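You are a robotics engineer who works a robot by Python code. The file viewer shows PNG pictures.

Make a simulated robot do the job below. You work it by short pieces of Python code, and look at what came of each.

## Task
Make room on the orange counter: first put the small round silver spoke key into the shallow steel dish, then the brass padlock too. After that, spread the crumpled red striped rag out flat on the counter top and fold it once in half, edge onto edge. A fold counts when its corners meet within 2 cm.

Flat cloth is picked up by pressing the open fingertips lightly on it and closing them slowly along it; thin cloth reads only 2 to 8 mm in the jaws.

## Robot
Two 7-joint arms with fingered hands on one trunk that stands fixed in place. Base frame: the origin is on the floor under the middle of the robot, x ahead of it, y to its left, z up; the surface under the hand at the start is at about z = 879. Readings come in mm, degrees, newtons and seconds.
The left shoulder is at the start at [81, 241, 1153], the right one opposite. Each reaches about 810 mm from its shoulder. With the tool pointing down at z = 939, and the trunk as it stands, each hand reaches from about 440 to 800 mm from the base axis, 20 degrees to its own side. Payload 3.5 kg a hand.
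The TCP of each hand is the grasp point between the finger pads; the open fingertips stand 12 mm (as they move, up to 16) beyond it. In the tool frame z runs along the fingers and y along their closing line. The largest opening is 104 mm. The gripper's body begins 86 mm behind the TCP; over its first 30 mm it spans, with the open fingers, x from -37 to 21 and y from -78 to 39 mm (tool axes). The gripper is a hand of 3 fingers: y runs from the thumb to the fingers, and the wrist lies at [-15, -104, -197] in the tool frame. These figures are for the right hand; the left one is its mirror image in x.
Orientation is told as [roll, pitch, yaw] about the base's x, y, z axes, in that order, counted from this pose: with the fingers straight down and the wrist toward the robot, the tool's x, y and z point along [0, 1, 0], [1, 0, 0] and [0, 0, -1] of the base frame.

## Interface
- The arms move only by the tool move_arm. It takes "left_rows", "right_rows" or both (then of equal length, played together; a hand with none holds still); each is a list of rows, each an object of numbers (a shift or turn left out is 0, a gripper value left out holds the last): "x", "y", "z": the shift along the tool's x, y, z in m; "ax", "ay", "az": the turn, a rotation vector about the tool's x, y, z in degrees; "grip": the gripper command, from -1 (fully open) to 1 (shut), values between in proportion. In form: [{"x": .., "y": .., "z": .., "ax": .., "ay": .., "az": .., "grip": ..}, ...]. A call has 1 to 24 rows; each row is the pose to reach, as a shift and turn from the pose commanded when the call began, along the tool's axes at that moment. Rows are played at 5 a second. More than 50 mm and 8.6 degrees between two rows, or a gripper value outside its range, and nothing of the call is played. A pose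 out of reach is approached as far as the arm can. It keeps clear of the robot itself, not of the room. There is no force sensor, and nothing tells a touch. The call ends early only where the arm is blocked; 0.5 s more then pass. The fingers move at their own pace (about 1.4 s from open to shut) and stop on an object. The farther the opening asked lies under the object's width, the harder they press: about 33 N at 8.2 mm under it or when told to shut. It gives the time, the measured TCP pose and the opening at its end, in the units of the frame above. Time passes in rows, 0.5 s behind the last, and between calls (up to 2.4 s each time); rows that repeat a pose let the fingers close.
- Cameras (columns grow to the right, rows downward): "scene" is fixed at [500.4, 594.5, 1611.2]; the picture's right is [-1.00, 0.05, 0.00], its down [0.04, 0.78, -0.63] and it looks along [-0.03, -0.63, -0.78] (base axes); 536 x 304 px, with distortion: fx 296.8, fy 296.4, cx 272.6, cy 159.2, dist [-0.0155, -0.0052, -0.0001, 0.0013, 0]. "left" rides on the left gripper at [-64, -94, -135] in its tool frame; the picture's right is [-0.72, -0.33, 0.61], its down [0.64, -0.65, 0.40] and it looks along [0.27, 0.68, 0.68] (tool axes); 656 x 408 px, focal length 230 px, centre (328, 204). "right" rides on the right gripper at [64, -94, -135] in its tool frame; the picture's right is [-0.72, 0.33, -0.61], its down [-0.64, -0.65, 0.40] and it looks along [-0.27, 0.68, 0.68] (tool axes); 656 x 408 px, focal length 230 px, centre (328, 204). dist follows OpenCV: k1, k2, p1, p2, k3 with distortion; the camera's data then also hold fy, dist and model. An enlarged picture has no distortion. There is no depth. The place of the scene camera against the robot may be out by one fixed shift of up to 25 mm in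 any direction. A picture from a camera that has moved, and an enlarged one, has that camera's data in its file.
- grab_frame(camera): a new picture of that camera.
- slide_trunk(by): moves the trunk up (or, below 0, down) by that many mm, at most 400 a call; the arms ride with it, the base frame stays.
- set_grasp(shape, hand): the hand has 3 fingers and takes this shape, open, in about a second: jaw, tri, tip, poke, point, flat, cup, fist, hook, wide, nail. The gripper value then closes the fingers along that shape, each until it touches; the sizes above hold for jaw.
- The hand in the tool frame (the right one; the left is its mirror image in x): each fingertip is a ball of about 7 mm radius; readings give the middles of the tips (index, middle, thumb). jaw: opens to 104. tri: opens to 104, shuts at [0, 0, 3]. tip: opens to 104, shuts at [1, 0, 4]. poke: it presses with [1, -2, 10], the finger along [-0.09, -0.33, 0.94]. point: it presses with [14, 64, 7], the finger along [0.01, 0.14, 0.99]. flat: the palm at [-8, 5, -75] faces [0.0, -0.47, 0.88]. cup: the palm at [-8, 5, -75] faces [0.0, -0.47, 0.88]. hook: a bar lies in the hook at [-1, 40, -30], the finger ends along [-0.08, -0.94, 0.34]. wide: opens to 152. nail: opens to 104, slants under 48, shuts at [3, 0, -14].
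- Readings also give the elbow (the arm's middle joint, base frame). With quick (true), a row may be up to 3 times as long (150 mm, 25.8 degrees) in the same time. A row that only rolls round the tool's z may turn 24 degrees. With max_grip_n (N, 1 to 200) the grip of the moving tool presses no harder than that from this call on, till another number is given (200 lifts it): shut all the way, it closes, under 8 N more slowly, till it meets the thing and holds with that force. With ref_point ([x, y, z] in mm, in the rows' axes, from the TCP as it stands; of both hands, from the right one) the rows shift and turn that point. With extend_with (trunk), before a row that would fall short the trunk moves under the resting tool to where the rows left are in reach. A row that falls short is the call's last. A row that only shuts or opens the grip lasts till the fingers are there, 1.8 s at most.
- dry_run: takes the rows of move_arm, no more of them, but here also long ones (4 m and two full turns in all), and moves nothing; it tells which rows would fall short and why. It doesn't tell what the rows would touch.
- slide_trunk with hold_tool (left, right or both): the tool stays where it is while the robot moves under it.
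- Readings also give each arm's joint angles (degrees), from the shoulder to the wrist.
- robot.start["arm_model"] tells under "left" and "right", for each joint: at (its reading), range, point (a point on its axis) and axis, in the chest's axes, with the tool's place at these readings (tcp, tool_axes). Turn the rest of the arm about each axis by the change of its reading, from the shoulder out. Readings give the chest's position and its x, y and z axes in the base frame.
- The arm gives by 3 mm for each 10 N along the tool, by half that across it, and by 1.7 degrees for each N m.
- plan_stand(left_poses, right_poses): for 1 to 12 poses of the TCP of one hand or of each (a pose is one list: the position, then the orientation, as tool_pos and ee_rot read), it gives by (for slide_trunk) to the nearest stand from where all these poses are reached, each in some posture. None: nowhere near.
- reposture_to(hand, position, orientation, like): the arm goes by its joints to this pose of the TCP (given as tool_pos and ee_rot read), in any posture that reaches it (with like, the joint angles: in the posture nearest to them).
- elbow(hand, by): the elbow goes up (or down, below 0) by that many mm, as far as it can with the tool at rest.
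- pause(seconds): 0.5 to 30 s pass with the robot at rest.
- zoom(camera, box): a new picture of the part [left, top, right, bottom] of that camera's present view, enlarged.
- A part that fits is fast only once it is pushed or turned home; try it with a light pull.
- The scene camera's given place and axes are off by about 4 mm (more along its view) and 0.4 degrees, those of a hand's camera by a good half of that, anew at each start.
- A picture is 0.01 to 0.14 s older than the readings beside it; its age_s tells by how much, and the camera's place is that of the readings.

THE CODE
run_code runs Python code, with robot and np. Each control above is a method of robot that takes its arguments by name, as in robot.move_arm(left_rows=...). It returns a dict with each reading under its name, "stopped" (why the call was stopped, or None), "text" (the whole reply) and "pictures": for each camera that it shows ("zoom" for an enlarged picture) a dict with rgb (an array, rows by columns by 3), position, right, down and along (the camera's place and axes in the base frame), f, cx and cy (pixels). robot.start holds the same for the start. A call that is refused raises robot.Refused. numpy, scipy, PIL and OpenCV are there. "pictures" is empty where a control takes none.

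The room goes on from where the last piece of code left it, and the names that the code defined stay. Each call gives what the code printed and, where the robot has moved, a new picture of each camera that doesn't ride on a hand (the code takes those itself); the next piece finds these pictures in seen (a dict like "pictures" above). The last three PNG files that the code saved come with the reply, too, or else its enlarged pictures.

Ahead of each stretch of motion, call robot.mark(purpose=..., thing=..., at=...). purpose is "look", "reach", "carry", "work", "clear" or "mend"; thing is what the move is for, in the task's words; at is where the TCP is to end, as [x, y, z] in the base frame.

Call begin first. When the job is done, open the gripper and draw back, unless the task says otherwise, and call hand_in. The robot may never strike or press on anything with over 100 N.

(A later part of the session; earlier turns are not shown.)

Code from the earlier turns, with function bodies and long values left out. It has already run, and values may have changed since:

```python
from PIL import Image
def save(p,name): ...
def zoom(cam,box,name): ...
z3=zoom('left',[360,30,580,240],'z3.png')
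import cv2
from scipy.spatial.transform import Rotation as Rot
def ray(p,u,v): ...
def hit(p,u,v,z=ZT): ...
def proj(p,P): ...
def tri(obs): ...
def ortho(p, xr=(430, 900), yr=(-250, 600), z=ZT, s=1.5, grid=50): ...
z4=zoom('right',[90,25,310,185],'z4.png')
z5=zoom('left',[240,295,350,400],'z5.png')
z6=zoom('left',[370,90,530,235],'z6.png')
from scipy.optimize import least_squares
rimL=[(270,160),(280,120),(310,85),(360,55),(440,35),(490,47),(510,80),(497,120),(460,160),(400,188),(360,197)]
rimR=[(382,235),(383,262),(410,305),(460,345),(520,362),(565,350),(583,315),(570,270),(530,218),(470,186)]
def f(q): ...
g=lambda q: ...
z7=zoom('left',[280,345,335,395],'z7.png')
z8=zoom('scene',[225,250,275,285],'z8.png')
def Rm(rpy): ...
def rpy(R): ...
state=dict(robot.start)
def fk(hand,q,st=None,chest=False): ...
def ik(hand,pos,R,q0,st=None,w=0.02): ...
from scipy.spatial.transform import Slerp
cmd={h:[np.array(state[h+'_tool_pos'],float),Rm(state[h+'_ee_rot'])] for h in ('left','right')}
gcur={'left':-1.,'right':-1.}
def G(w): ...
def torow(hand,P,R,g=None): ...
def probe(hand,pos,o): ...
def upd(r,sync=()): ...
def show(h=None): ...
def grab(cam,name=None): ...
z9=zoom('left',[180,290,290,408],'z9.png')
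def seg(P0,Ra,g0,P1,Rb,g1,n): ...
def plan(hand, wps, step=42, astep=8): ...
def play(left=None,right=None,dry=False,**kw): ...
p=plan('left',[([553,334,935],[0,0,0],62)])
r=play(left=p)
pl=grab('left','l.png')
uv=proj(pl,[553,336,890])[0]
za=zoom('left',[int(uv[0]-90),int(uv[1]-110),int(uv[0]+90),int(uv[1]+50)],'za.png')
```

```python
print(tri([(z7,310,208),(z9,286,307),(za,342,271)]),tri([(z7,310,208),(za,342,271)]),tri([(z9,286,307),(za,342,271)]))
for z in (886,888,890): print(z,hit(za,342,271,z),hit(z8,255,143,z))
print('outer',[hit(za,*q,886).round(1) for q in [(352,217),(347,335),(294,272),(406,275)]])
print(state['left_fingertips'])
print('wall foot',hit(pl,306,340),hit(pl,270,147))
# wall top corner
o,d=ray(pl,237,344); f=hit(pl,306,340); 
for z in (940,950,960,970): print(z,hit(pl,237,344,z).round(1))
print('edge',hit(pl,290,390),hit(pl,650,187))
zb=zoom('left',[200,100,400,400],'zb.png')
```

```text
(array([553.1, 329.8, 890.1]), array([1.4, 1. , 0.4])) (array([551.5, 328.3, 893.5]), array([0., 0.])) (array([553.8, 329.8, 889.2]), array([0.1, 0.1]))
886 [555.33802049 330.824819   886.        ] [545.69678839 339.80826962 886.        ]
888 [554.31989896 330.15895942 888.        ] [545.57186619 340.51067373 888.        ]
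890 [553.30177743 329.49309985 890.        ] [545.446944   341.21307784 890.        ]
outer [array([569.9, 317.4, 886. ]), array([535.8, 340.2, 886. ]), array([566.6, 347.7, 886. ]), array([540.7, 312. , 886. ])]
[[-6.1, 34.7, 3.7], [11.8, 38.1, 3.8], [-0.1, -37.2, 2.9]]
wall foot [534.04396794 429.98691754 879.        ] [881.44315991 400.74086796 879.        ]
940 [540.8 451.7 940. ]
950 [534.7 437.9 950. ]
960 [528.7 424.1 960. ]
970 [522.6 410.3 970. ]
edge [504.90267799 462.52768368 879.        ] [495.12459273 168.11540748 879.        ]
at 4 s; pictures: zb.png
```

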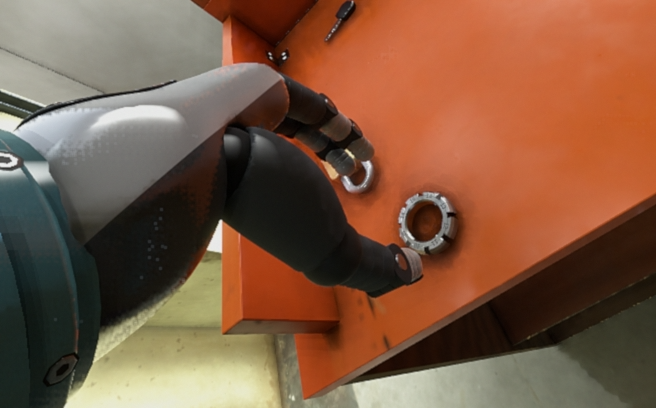

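```python
p=plan('left',[([553.3,328.5,905],None,None),([553.3,328.5,890.5],None,None,2)])
r=play(left=p)
pl=grab('left'); zc=zoom('left',[270,170,420,320],'zc.png')
r=play(left=plan('left',[(None,None,0)]),max_grip_n=14)
print(state['left_fingertips'])
zd=zoom('left',[270,170,420,320],'zd.png')
```

```text
left [554.8, 328.3, 890.9] [0.0, 0.1, 0.1] w 61.8 q [101.1, 72.7, -61.4, 120.6, 71.3, -83.2, 45.7] elb [255.7, 521.5, 994.5]
stopped None t 5.1 chest [122.6, -0.7, 1006.3] [0.9407, 0.0, -0.3393]
left [554.8, 328.3, 890.9] [-0.1, 0.1, 0.1] w 32.7 q [101.1, 72.8, -61.4, 120.5, 71.4, -83.2, 45.6] elb [255.7, 521.5, 994.5]
stopped None t 7.1 chest [122.7, -0.7, 1006.3] [0.9407, 0.0, -0.3393]
[[-6.2, 21.5, 3.4], [10.7, 21.8, 3.9], [-0.4, -27.2, 2.6]]
at 7 s; pictures: scene, zc.png, zd.png
```

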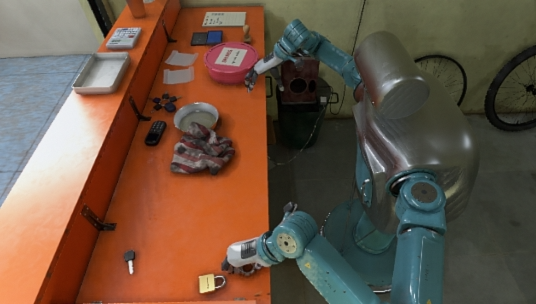

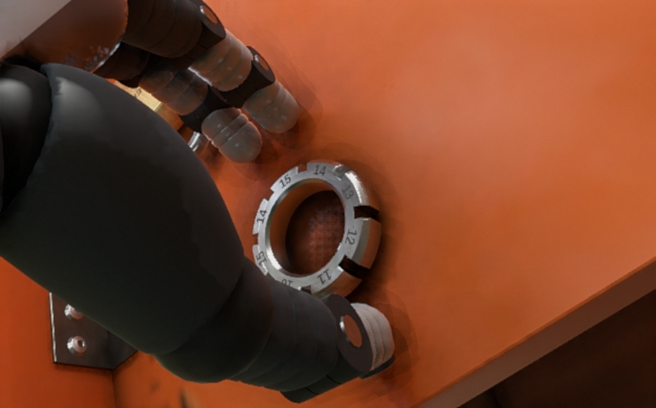

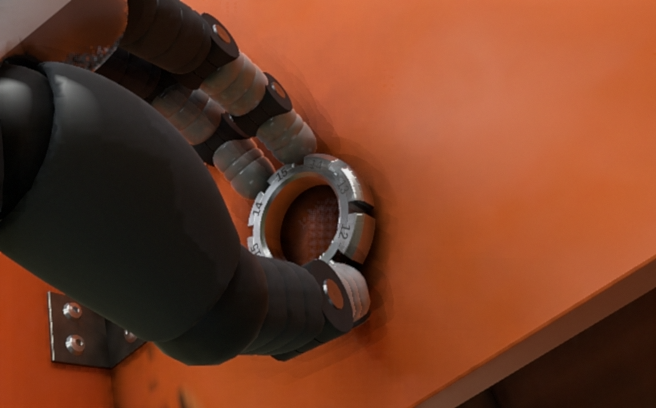

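```python
robot.mark(purpose='carry',thing='spoke key',at=[716,-190,898])
r=play(left=plan('left',[([553.3,328.5,900],None),([556,322,935],None,None,2)]))
print(state['left_fingertips'])
zd=zoom('left',[270,170,420,320],'zd.png')
for pos,o in (([716,-192,898],[0,-10,-35]),([716,-192,898],[0,-8,-40]),([712,-185,898],[0,-8,-38]),([716,-192,960],[0,-10,-38]),([742,-155,898],[0,-10,-35])):
    print(pos,o,ik('left',np.array(pos),Rm(o),[100,0,-50,40,40,-60,20]))
```

```text
left [555.4, 322.0, 936.2] [0.0, 0.1, 0.0] w 32.4 q [110.7, 69.2, -62.5, 117.1, 76.0, -89.5, 44.9] elb [272.4, 514.3, 1009.6]
stopped None t 8.2 chest [123.7, -0.0, 1003.8] [0.9393, -0.0001, -0.343]
[[-6.2, 21.5, 3.4], [10.7, 21.8, 3.9], [-0.4, -27.2, 2.6]]
[716, -192, 898] [0, -10, -35] (array([118.6, -23. , -88.3,  26.2,  80.9, -49.8,  19.1]), np.float64(3.6), np.float64(1.3))
[716, -192, 898] [0, -8, -40] (array([118.8, -23. , -88.6,  23.8,  88.1, -49.5,   9.7]), np.float64(6.7), np.float64(2.5))
[712, -185, 898] [0, -8, -38] (array([118.9, -23. , -87.4,  24.1,  85.3, -51.6,  12.2]), np.float64(3.1), np.float64(1.2))
[716, -192, 960] [0, -10, -38] (array([125.5, -23. , -88.7,  23.2,  91. , -51.8,  11.9]), np.float64(7.9), np.float64(3.0))
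[742, -155, 898] [0, -10, -35] (array([117.1, -23. , -80.7,  17.4,  80.2, -50.6,   7.4]), np.float64(2.2), np.float64(0.8))
at 8 s; pictures: scene, zd.png
```

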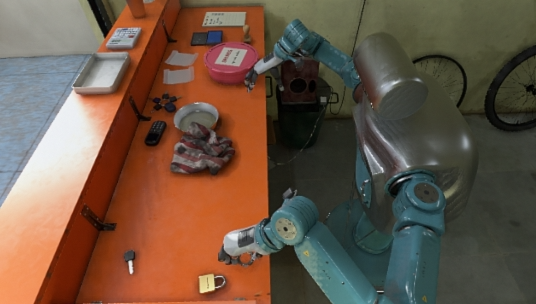

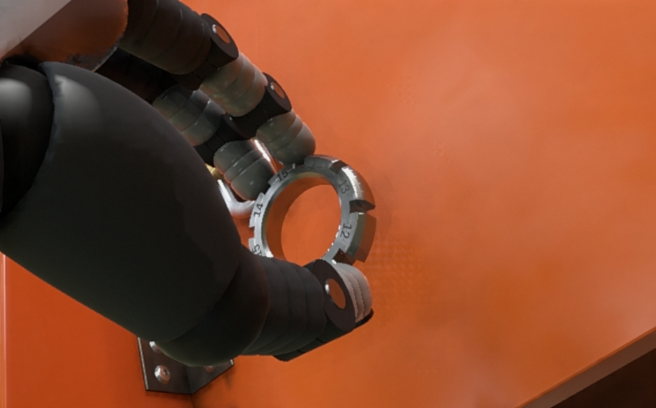

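```python
for o in ([0,-12,-35],[0,-15,-35],[0,-15,-30],[0,-18,-32]):
    p=plan('left',[([600,180,985],[0,-6,-12]),([660,-20,1000],[0,o[1]-3,-25]),([708,-182,965],[0,o[1]-3,o[2]]),([714,-188,899],o)])
    print(o); play(left=p,dry=True)
    print(ik('left',np.array([714,-188,899]),Rm(o),[100,0,-50,40,40,-60,20]))
```

```text
[0, -12, -35]
DRY 16 every row is in reach
left fingertips at the last pose, as now bent (base frame): [[729.0, -206.0, 898.0], [738.0, -192.0, 898.0], [693.0, -174.0, 889.0]]
(array([111. , -23. , -62.6,  29.8,  52.9, -56.6,  17.7]), np.float64(0.1), np.float64(0.0))
[0, -15, -35]
DRY 16 every row is in reach
left fingertips at the last pose, as now bent (base frame): [[729.0, -206.0, 900.0], [738.0, -192.0, 900.0], [693.0, -174.0, 888.0]]
(array([104.7, -21. , -53.6,  39.1,  39.5, -59.1,  19.5]), np.float64(0.0), np.float64(0.0))
[0, -15, -30]
DRY 16 every row is in reach
left fingertips at the last pose, as now bent (base frame): [[730.0, -205.0, 900.0], [739.0, -190.0, 900.0], [692.0, -176.0, 888.0]]
(array([105. , -22. , -55.1,  39.4,  35.3, -60.9,  26.7]), np.float64(0.0), np.float64(0.0))
[0, -18, -32]
DRY 16 every row is in reach
left fingertips at the last pose, as now bent (base frame): [[729.0, -205.0, 901.0], [738.0, -191.0, 901.0], [693.0, -175.0, 887.0]]
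(array([102.1, -18.9, -55.7,  46.1,  33.9, -59.6,  27.3]), np.float64(0.0), np.float64(0.0))
at 8 s; pictures: scene
```

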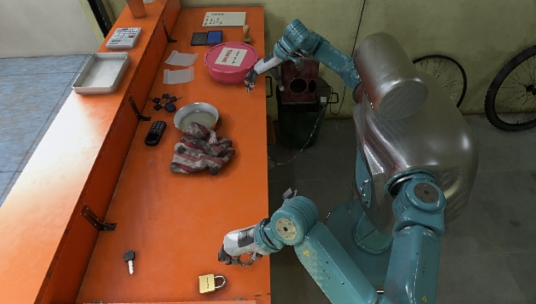

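```python
r=play(left=plan('left',[([595,180,985],[0,-5,-12]),([640,10,1010],[0,-12,-25])]))
pl1=grab('left','l1.png')
uv=proj(pl1,[700,-40,900])[0];print(uv)
ze=zoom('left',[300,40,620,330],'ze.png')
r=play(left=plan('left',[([685,-120,990],[0,-15,-32]),([708,-182,960],[0,-15,-35])]))
zf=zoom('left',[220,80,520,340],'zf.png')
```

```text
left [641.6, 8.8, 1011.2] [0.1, -11.6, -25.1] w 6.0 q [118.4, 19.0, -65.9, 90.6, 63.7, -82.6, 44.0] elb [428.4, 313.2, 1054.7]
stopped None t 10.4 chest [122.4, -0.8, 1005.7] [0.9406, -0.0001, -0.3394]
[392.78238579 235.16941164]
left [707.8, -181.3, 958.5] [-0.1, -14.5, -35.2] w 0.1 q [122.1, -17.4, -80.3, 36.4, 73.0, -54.5, 24.0] elb [415.4, 122.7, 1059.2]
stopped None t 12.2 chest [123.4, -0.1, 1003.7] [0.9396, -0.0001, -0.3423]
at 12 s; pictures: scene, l1.png, ze.png, zf.png
```

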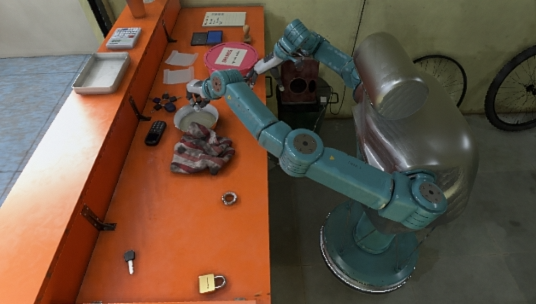

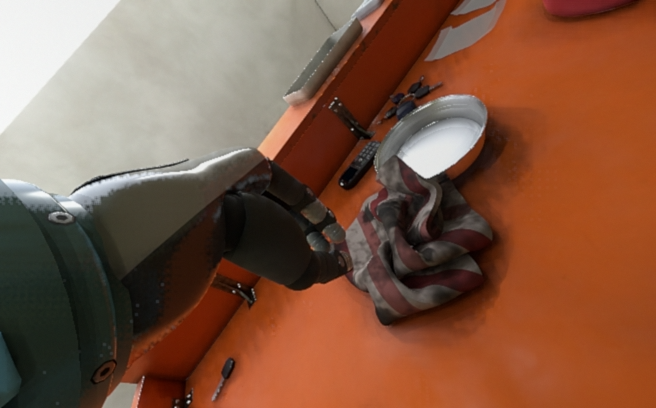

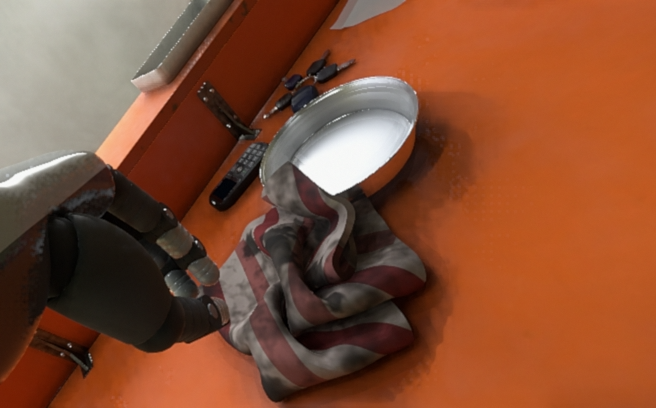

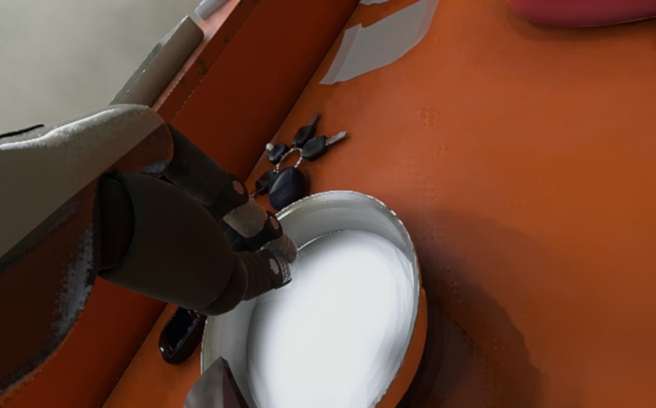

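```python
zg=zoom('scene',[204,180,254,215],'zg.png')
print(state['left_fingertips'])
zh=zoom('scene',[160,90,250,185],'zh.png')
pl=grab('left','l.png')
```

```text
[[-6.6, 2.8, 3.8], [10.6, 1.4, 2.9], [0.5, -3.8, 2.0]]
at 12 s; pictures: zg.png, zh.png, l.png
```

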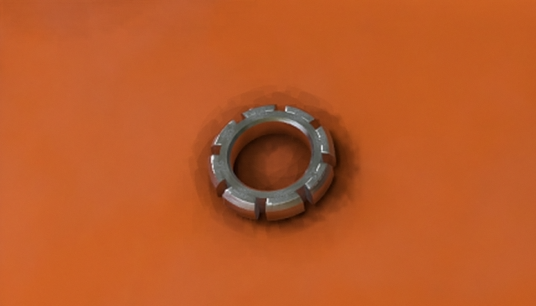

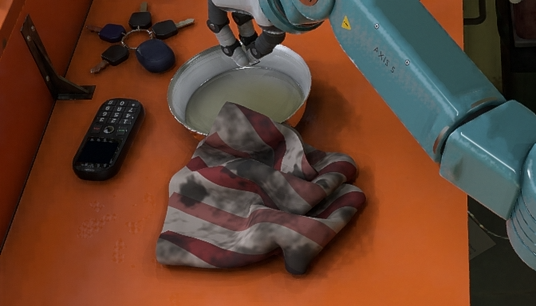

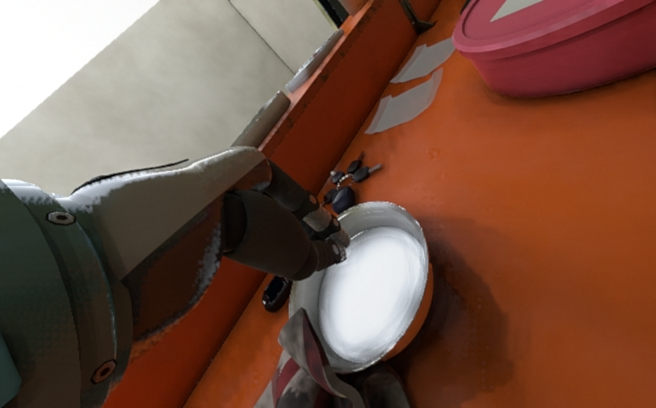

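```python
P=hit(zg,270,153,890)+np.array([8,-8,0]); print(P)
robot.mark(purpose='mend',thing='spoke key',at=[float(P[0]),float(P[1]),888])
p=plan('left',[([680,-130,995],[0,-14,-32],10),([625,30,990],[0,-6,-22],45),([P[0],P[1]-1,925],[0,0,-15],62)])
r=play(left=p)
pl=grab('left')
uv=proj(pl,P)[0];print(uv)
zi=zoom('left',[int(uv[0]-90),int(uv[1]-100),int(uv[0]+90),int(uv[1]+60)],'zi.png')
```

```text
[607.26884435 134.87444565 890.        ]
left [606.9, 132.7, 924.0] [-0.2, 0.1, -15.1] w 59.6 q [128.0, 40.9, -89.5, 106.1, 77.7, -74.5, 53.2] elb [375.8, 415.7, 1076.1]
stopped None t 14.6 chest [122.4, -0.2, 1004.3] [0.9401, 0.0001, -0.3408]
[356.88472866 263.32079945]
at 15 s; pictures: scene, zi.png
```

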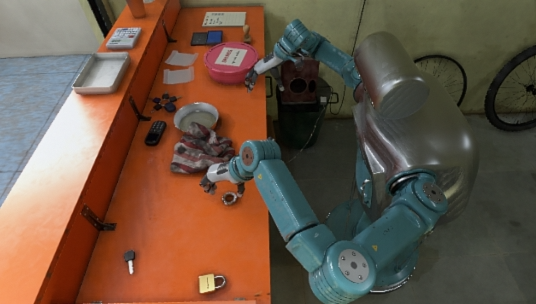

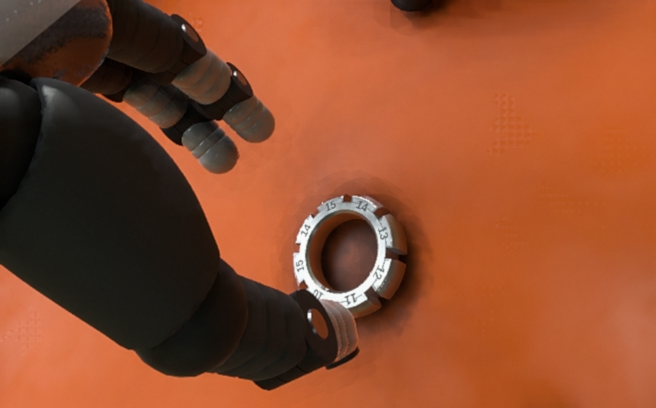

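```python
print(tri([(za,342,271),(zc,307,227)]),tri([(za,342,271),(zc,307,227),(z7,310,208),(z9,286,307)]))
for z in (886,888,890): print(hit(zi,342,252,z))
P=hit(zi,342,252,889)
R=Rm([0,0,-15])
T=P-R@np.array([1.8,-1.5,0])+np.array([-0.7,0.5,0]); print(T)
r=play(left=plan('left',[([T[0],T[1],897],None,None),([T[0],T[1],890],None,None,1),([T[0],T[1],886.5],None,None,1)]))
print(state['left_fingertips'])
zj=zoom('left',[270,170,420,320],'zj.png')
```

```text
(array([557.8, 332.2, 881.5]), array([0.2, 0.2])) (array([552.8, 329.1, 890.4]), array([0.4, 1.2, 1.6, 1. ]))
[607.18659394 131.87634731 886.        ]
[605.94969412 131.44739049 888.        ]
[604.71279431 131.01843368 890.        ]
[605.61425867 129.60601703 889.        ]
left [605.9, 129.2, 891.1] [-0.2, -0.2, -15.1] w 61.7 q [125.6, 41.3, -92.6, 108.9, 73.4, -71.2, 56.8] elb [378.1, 418.3, 1061.9]
stopped None t 15.7 chest [121.9, -0.1, 1004.3] [0.9403, 0.0, -0.3403]
[[-6.0, 38.2, 3.8], [11.2, 37.8, 4.0], [-0.1, -39.5, 2.9]]
at 16 s; pictures: scene, zj.png
```

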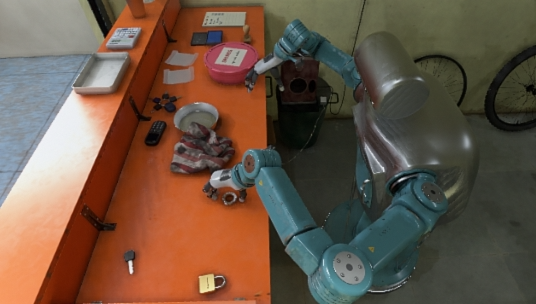

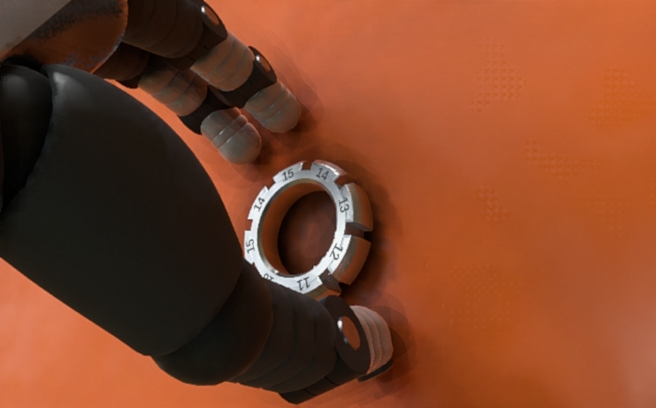

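```python
r=play(left=plan('left',[([T[0],T[1],901],None,None,1)]))
r=robot.set_grasp(shape='nail',hand='left'); upd(r); gcur['left']=-1.; print(r['text'])
r=play(left=plan('left',[(None,None,50)]))
print(state['left_fingertips'])
zk=zoom('left',[270,170,420,320],'zk.png')
zl=zoom('scene',[190,165,260,215],'zl.png')
```

```text
left [604.7, 129.0, 900.2] [-0.2, 0.1, -15.3] w 63.0 q [126.5, 41.0, -91.7, 108.2, 74.9, -72.5, 55.9] elb [378.4, 416.8, 1064.2]
stopped None t 16.4 chest [122.7, -0.0, 1004.0] [0.9399, 0.0, -0.3413]
time_s: 17.3
left_tool_pos: [604.7, 129.0, 900.3]
left_ee_rot: [-0.2, 0.2, -15.1]
left_grip_width: 97.0
left_shape: nail
left_fingertips: [[0.0, 57.9, 2.6], [8.7, -2.7, -45.2], [-0.1, -59.1, 2.2]]
left_joint angles: [126.5, 41.0, -91.8, 108.1, 74.9, -72.5, 55.9]
left_elbow: [375.7, 418.0, 1066.5]
right_tool_pos: [485.3, -293.8, 935.4]
right_ee_rot: [0.0, 0.0, -0.1]
right_grip_width: 103.5
right_shape: jaw
right_fingertips: [[6.3, 57.9, 3.3], [-11.6, 59.2, 3.6], [-0.3, -59.0, 1.2]]
right_joint angles: [87.7, 66.4, -31.1, 133.6, -103.8, 105.0, -126.0]
right_elbow: [275.4, -510.0, 970.1]
trunk travel left (down, up): [-100.0, 654.0]
chest position: [122.5, -0.0, 1004.1]
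chest axes: [[0.94, 0.0, -0.3411], [0.0, 1.0, 0.0], [0.3411, 0.0, 0.94]]
left [604.7, 129.0, 900.2] [-0.2, 0.2, -15.1] w 51.8 q [126.5, 41.0, -91.8, 108.1, 74.9, -72.5, 55.9] elb [375.7, 418.0, 1066.5]
stopped None t 19.4 chest [122.5, -0.0, 1004.1] [0.94, 0.0, -0.3411]
[[-1.4, 30.5, -12.0], [9.3, -3.1, -48.8], [-0.5, -31.0, -11.6]]
at 19 s; pictures: scene, zk.png, zl.png
```

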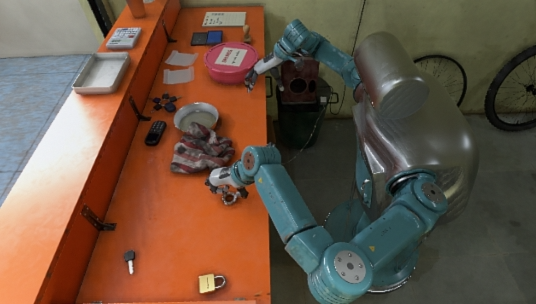

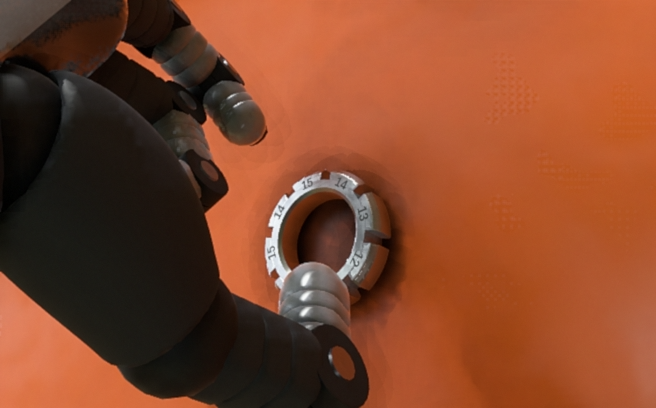

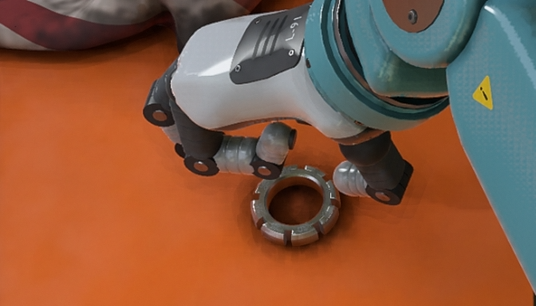

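```python
def tips(hand):
    P=np.array(state[hand+'_tool_pos']);R=Rm(state[hand+'_ee_rot'])
    return np.array([P+R@np.array(t) for t in state[hand+'_fingertips']])
tp=tips('left');print(tp, proj(zk,tp))
def circ(c,r,z,n=60): 
    a=np.linspace(0,2*np.pi,n); return np.c_[c[0]+r*np.cos(a),c[1]+r*np.sin(a),np.full(n,z)]
def overlay(p,curves,name,s=2,pts=None):
    im=cv2.resize(p['rgb'],None,fx=s,fy=s,interpolation=cv2.INTER_CUBIC)
    for c in curves:
        uv=((proj(p,c)+0.0)*s*16).astype(np.int32); cv2.polylines(im,[uv],False,(0,255,0),1,cv2.LINE_AA,4)
    if pts is not None:
        for u,v in proj(p,pts)*s: cv2.circle(im,(int(u),int(v)),4,(255,0,255),-1)
    Image.fromarray(im).save(name)
for z in (887,888,889,890): print(hit(zk,318,233,z),hit(zj,297,226,z),hit(zi,342,252,z))
c=hit(zk,318,233,889)
overlay(zk,[circ(c,14.5,889),circ(c,13.2,879),circ(c,20.5,884)],'ov.png',pts=tp)
```

```text
[[633.83340148 119.73253264 912.0982758 ]
 [604.33845743 138.90651655 948.97776355]
 [574.68992669 136.62140093 911.90981417]] [[251.08695021 128.78003764]
 [155.28689977 201.83055759]
 [327.41894909 315.79769948]]
[609.73175786 132.19289645 887.        ] [608.94624807 132.55671952 887.        ] [606.56814403 131.6618689  887.        ]
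[608.99186599 131.91864281 888.        ] [608.15135725 132.26139583 888.        ] [605.94969412 131.44739049 888.        ]
[608.25197413 131.64438917 889.        ] [607.35646642 131.96607214 889.        ] [605.33124421 131.23291208 889.        ]
[607.51208227 131.37013553 890.        ] [606.5615756  131.67074845 890.        ] [604.71279431 131.01843368 890.        ]
at 19 s; pictures: ov.png
```

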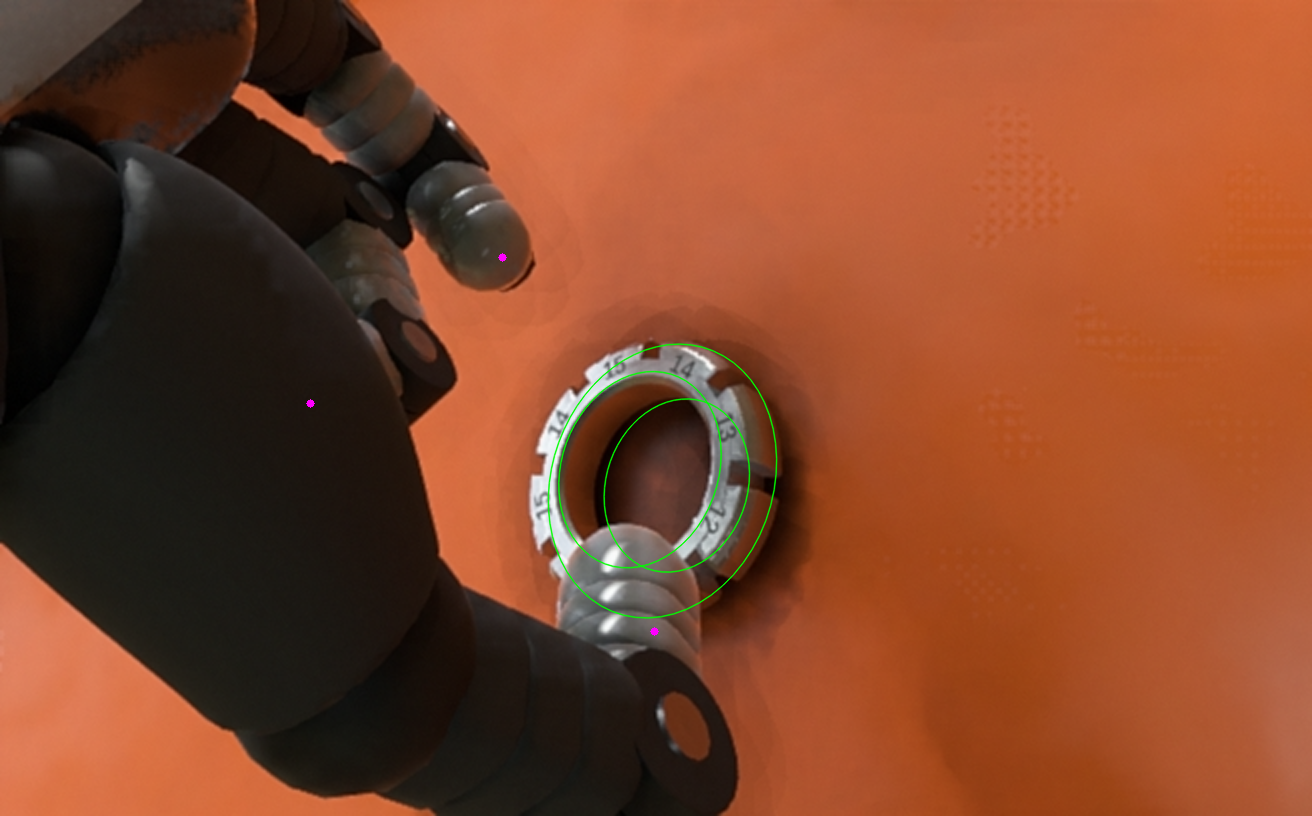

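```python
def tips_at(P,o,ft): 
    R=Rm(o); return np.array([np.array(P)+R@np.array(t) for t in ft])
tj=tips_at([605.9,129.2,891.1],[-0.2,-0.2,-15.1],[[-6.0,38.2,3.8],[11.2,37.8,4.0],[-0.1,-39.5,2.9]])
ti=tips_at([553.7,333.6,935.4],[-0.1,0,0],[[-6.1,34.7,3.7],[11.8,38.1,3.8],[-0.1,-37.2,2.9]])
def sph(p,X,r):
    d=X-np.array(p['position']); d/=np.linalg.norm(d); a=np.cross(d,[0,0,1.]);a/=np.linalg.norm(a);b=np.cross(d,a)
    t=np.linspace(0,2*np.pi,40); return X+r*(np.outer(np.cos(t),a)+np.outer(np.sin(t),b))
overlay(zj,[sph(zj,t,7) for t in tj],'ov.png',pts=tj)
overlay(zk,[sph(zk,t,7) for t in tp],'ov2.png',pts=tp)
print(proj(zj,tj),zj['f'])
```

```text
[[280.54158815 117.72172261]
 [243.64355131 151.74275357]
 [366.64279274 354.06356138]] 625.1
at 19 s; pictures: ov.png, ov2.png
```

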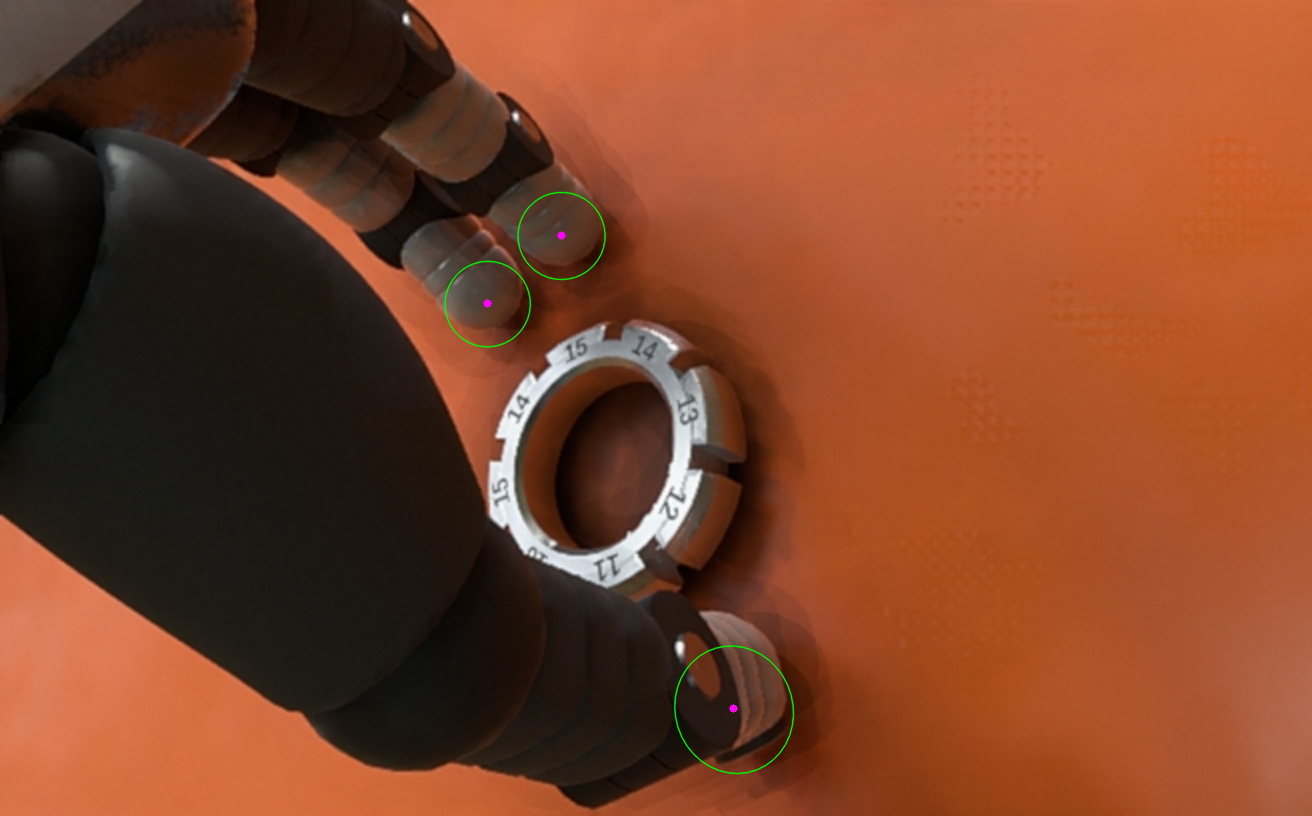

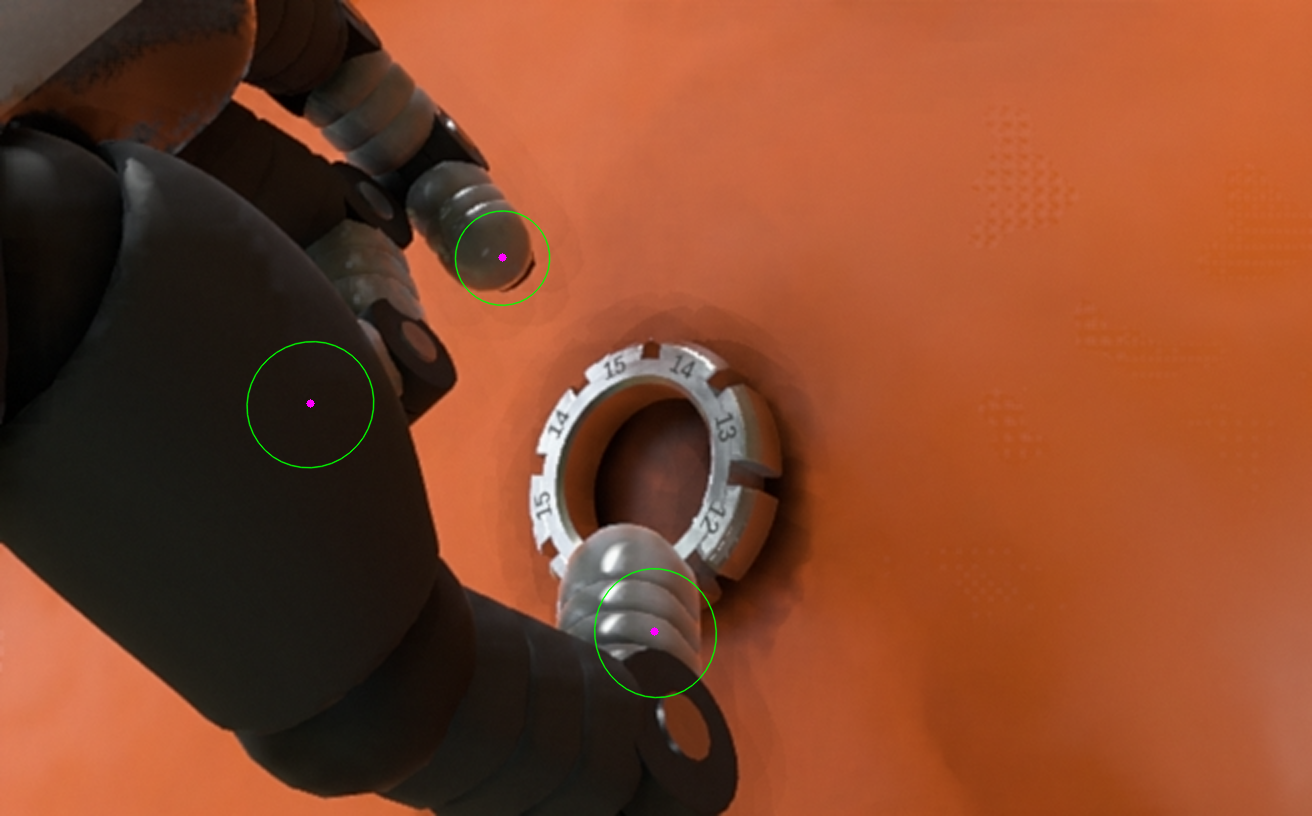

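```python
CO={'left':np.array([1.3,2.2,0.]),'right':np.zeros(3)}
def fix(p,cam):
    if cam in CO and not p.get('fixed'):
        p['position']=np.array(p['position'])+CO[cam][0]*np.array(p['right'])+CO[cam][1]*np.array(p['down'])+CO[cam][2]*np.array(p['along']); p['fixed']=True
    return p
def zoom(cam,box,name=None):
    p=robot.zoom(camera=cam,box=[int(b) for b in box])['pictures']['zoom']
    if name: save(p,name)
    return fix(p,cam)
def grab(cam,name=None):
    p=robot.grab_frame(camera=cam)['pictures'][cam]
    if name: save(p,name)
    return fix(p,cam)
for p_ in (z3,z5,z6,z7,z9,za,zc,ze,zf,zi,zj,zk,pl1): fix(p_,'left')
c=hit(zk,318,233,888.5); print(c,hit(zj,297,226,888.5),hit(zi,342,252,888.5))
R=Rm([0,0,-15]); T=c-R@np.array([-1,1.0,0])+ (cmd['left'][0]-np.array(state['left_tool_pos']))*np.array([0.5,0.5,0]); print(T)
r=play(left=plan('left',[([T[0],T[1],886],None,None,1),([T[0],T[1],879],None,None,1),([T[0],T[1],874],None,None,1)]))
print(state['left_fingertips'])
zk2=zoom('left',[270,170,420,320],'zk.png')
zl=zoom('scene',[205,175,255,210],'zl.png')
```

```text
[605.70239614 132.26398583 888.5       ] [604.73756421 132.54751297 888.5       ] [602.9222443  131.91596117 888.5       ]
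[605.45241869 133.79173922 888.5       ]
left [605.9, 133.6, 875.8] [-0.2, 0.1, -15.1] w 50.1 q [123.6, 42.2, -92.9, 109.9, 71.3, -70.5, 57.2] elb [378.4, 422.9, 1050.4]
stopped None t 20.5 chest [122.3, -0.0, 1004.2] [0.9401, 0.0, -0.3409]
[[-0.5, 32.2, -12.1], [9.3, -3.9, -46.7], [-0.2, -31.6, -12.3]]
at 21 s; pictures: scene, zk.png, zl.png
```

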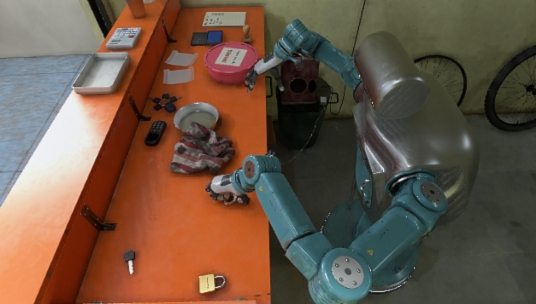

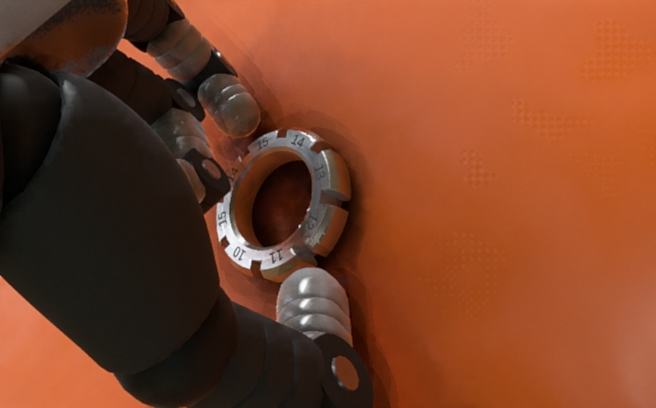

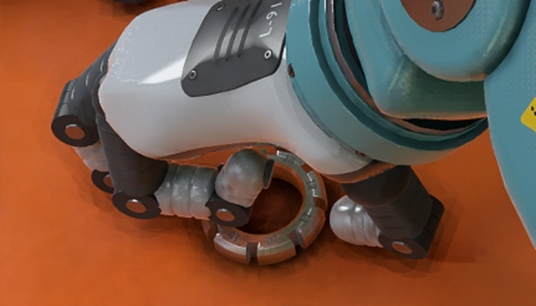

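```python
c=hit(zk2,274,200,888.5); R=Rm(state['left_ee_rot']); print(R.T@(c-np.array(state['left_tool_pos'])))
r=play(left=plan('left',[(None,None,0)]),max_grip_n=5)
print(state['left_fingertips'])
zk3=zoom('left',[270,170,420,320],'zk3.png')
r=play(left=plan('left',[([T[0],T[1],890],None,None,2)]))
print(state['left_fingertips'])
zk4=zoom('left',[270,170,420,320],'zk4.png')
zl=zoom('scene',[205,170,255,205],'zl.png')
```

```text
[ -2.43892644  -2.04948427 -12.68800617]
left [604.2, 133.6, 873.8] [-0.2, 0.2, -15.1] w 38.6 q [123.5, 42.3, -92.9, 110.0, 71.3, -70.5, 57.2] elb [378.4, 422.9, 1050.4]
stopped None t 21.3 chest [122.5, -0.0, 1004.1] [0.94, 0.0, -0.3411]
[[-1.1, 25.1, -12.9], [9.3, -3.9, -46.7], [-2.1, -26.8, -15.1]]
left [604.7, 133.0, 889.5] [-0.1, 0.2, -15.1] w 36.2 q [124.9, 41.8, -92.8, 108.8, 73.2, -71.0, 56.2] elb [378.7, 421.2, 1064.4]
stopped None t 22.2 chest [119.7, 0.0, 1009.0] [0.9418, 0.0, -0.3361]
[[-1.4, 25.0, -14.4], [8.8, -3.3, -54.1], [-0.8, -25.8, -15.2]]
at 22 s; pictures: scene, zk3.png, zk4.png, zl.png
```

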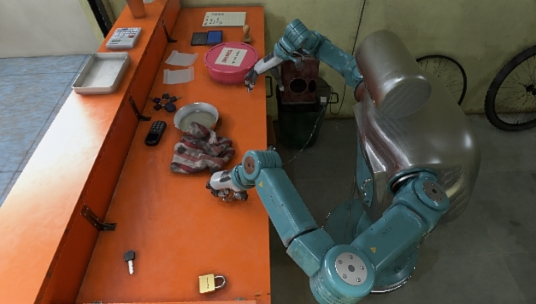

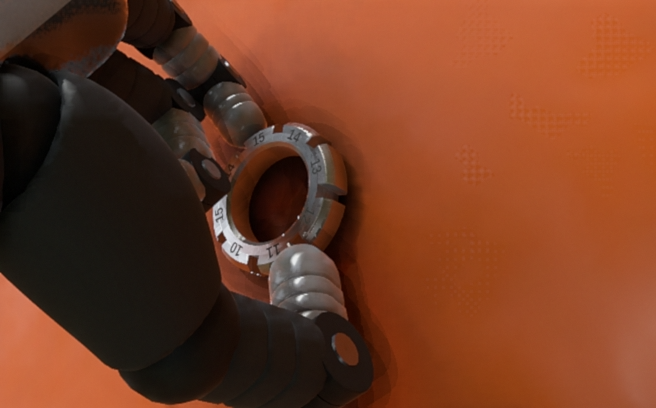

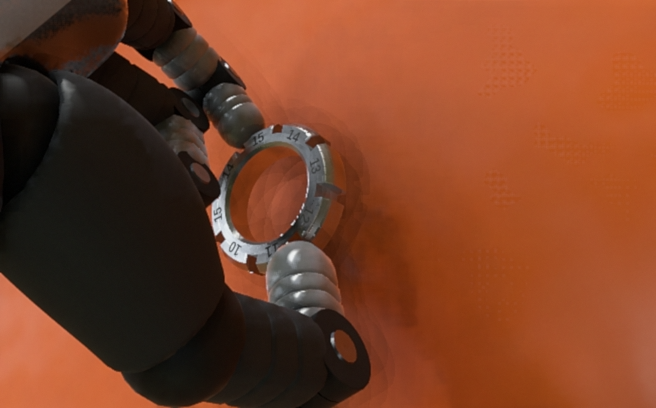

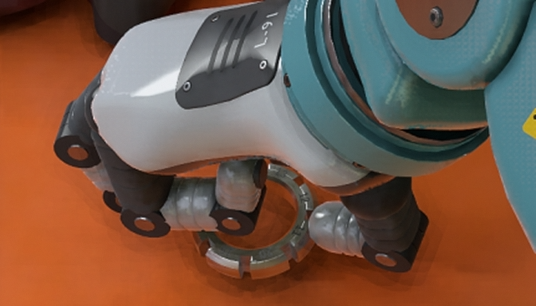

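```python
robot.mark(purpose='carry',thing='spoke key',at=[714,-188,882])
r=play(left=plan('left',[([606,122,900],[0,-1,-16],None,1),([612,75,920],[0,-3,-19],None,3)]))
print(state['left_fingertips'])
zk5=zoom('left',[270,170,420,320],'zk5.png')
Image.fromarray(np.hstack([zk4['rgb'][60:330,170:400],zk5['rgb'][60:330,170:400]])).resize((1380,810),Image.BICUBIC).save('cmp.png')
# dish fit from the earlier near views
rimF=[(330,191),(380,200),(412,240),(421,290),(410,350),(375,405),(205,340),(290,203)]
rimE=[(260,175),(285,128),(330,90),(380,77),(412,90),(417,115),(395,150),(360,181)]
def f(q):
    r=[]
    for p,pts in ((z3,rimL),(z4,rimR),(zf,rimF),(ze,rimE)):
        for u,v in pts:
            h=hit(p,u,v,q[2]); r.append(np.hypot(h[0]-q[0],h[1]-q[1])-q[3])
    return r
s=least_squares(f,[740,-170,910,75]);print(s.x,np.round(s.fun,1)); D=s.x
overlay(zf,[circ(D,D[3],D[2]),circ(D,60,881),circ(D,50,881)],'ov.png')
```

```text
left [611.6, 73.4, 919.3] [0.2, -2.7, -19.2] w 36.2 q [126.2, 32.9, -89.8, 104.1, 73.3, -71.9, 56.5] elb [396.4, 380.3, 1074.9]
stopped None t 23.5 chest [120.1, 0.1, 1008.8] [0.9416, -0.0001, -0.3367]
[[-1.4, 25.0, -14.4], [9.3, -2.9, -57.3], [-0.8, -25.8, -15.2]]
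[ 727.48195172 -174.1122312   917.58239412   75.3394609 ] [ 0.3 -1.5 -1.4 -2.7 -1.7 -1.6 -0.8  0.6  3.5  2.3  1.9 -1.1  2.3  2.7
  3.   1.6  1.   0.6 -2.5 -0.1 -0.9  1.   0.2 -0.9 -1.  -0.7 -1.8  1.1
  4.4  3.  -2.2  4.1  0.4 -2.1 -2.5 -5.2 -3.7]
at 24 s; pictures: scene, zk5.png, cmp.png, ov.png
```

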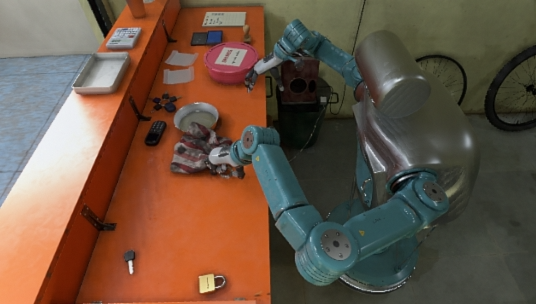

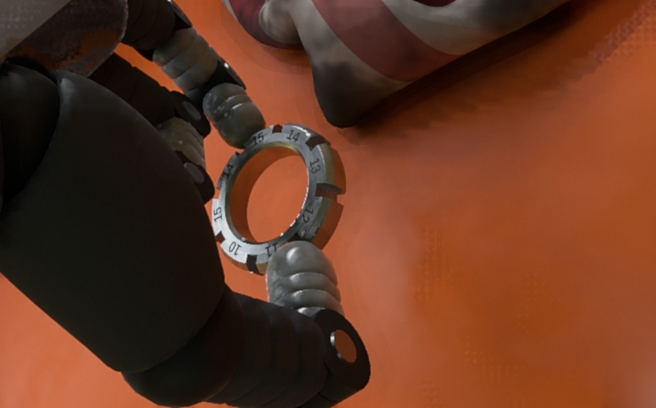

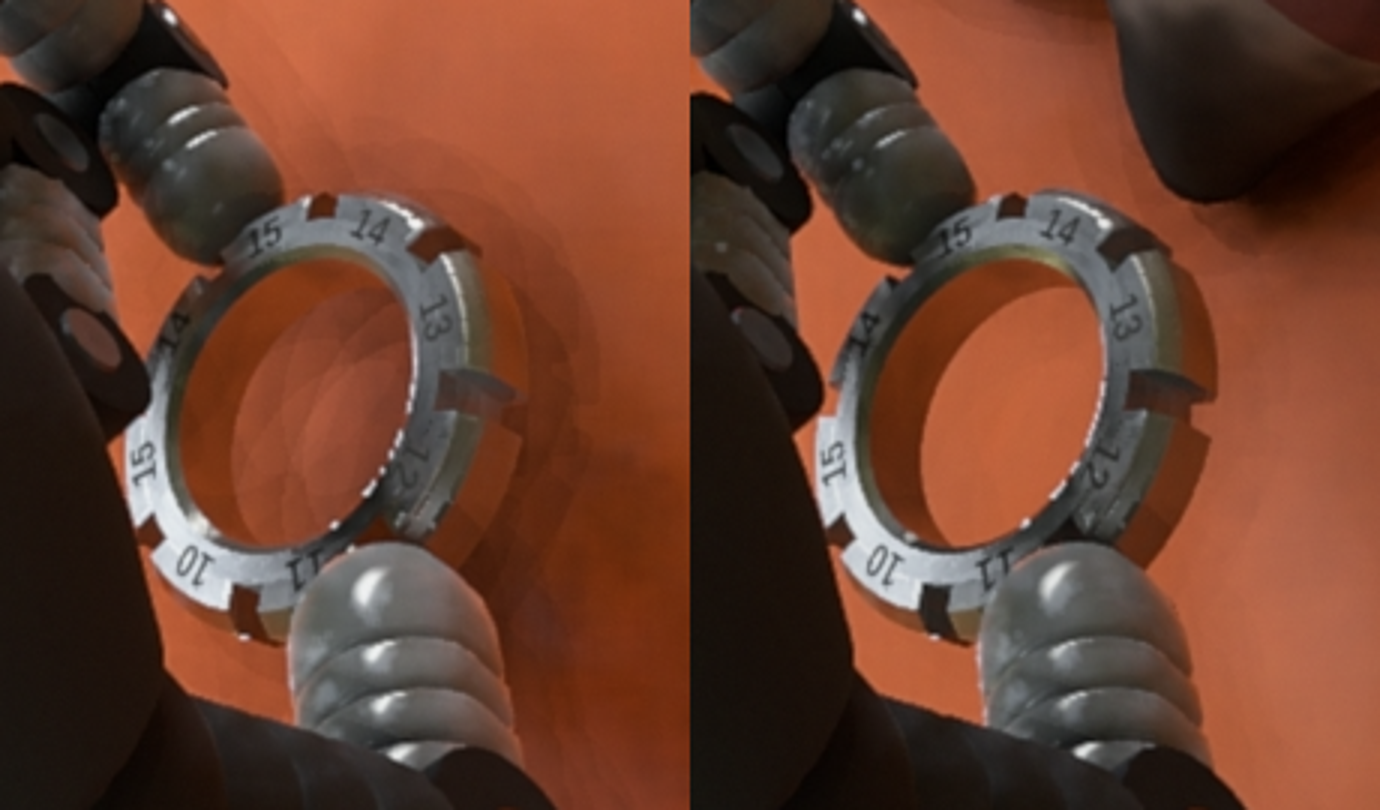

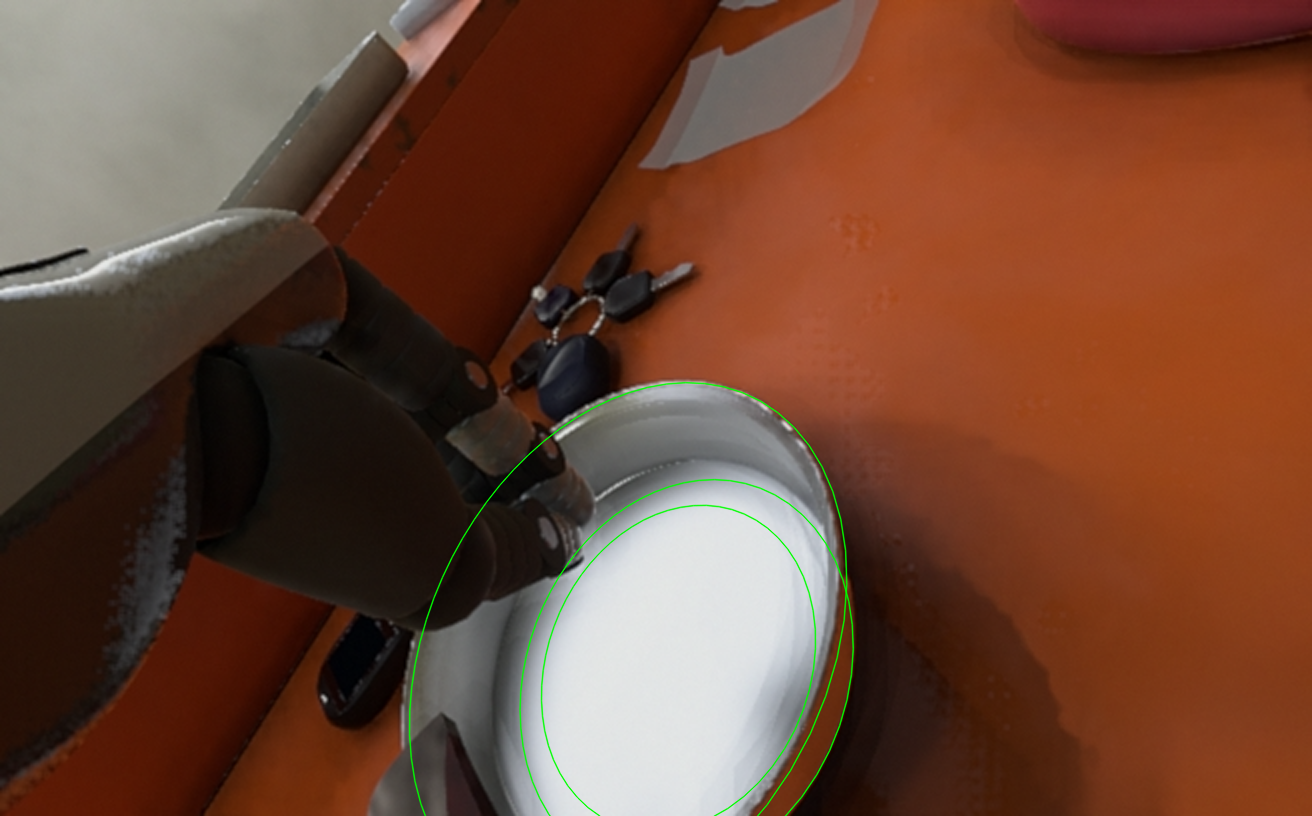

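```python
p=plan('left',[([618,40,950],[0,-6,-21],None,2),([640,-40,962],[0,-11,-26],None,3),([680,-140,960],[0,-16,-32],None,4),([716,-200,945],[0,-17,-35],None,3),([723,-206,915],[0,-16,-35],None,2)])
r=play(left=p+plan('left',[([723,-206,882],[0,-15,-35],None,1)])[-1:],dry=True)
if 'every row' in r['text']:
    r=play(left=p)
    print(state['left_fingertips'])
    zk6=zoom('left',[230,130,460,360],'zk6.png')
    zr=zoom('right',[230,0,390,130],'zr.png')
    zs=zoom('scene',[165,85,245,145],'zs.png')
```

```text
DRY 15 left hand would fall short: row 14, 15 (row 14: joint 2 at its end (1 is at the shoulder); short by 16.0 mm and 1.0 degrees; the last pose is in reach with the trunk moved by -50.0 mm; with extend_with the robot looks for a place from which the rows are in reach)
left fingertips at the last pose, as now bent (base frame): [[739.0, -219.0, 901.0], [714.0, -189.0, 935.0], [698.0, -191.0, 889.0]]
at 24 s; pictures: scene
```

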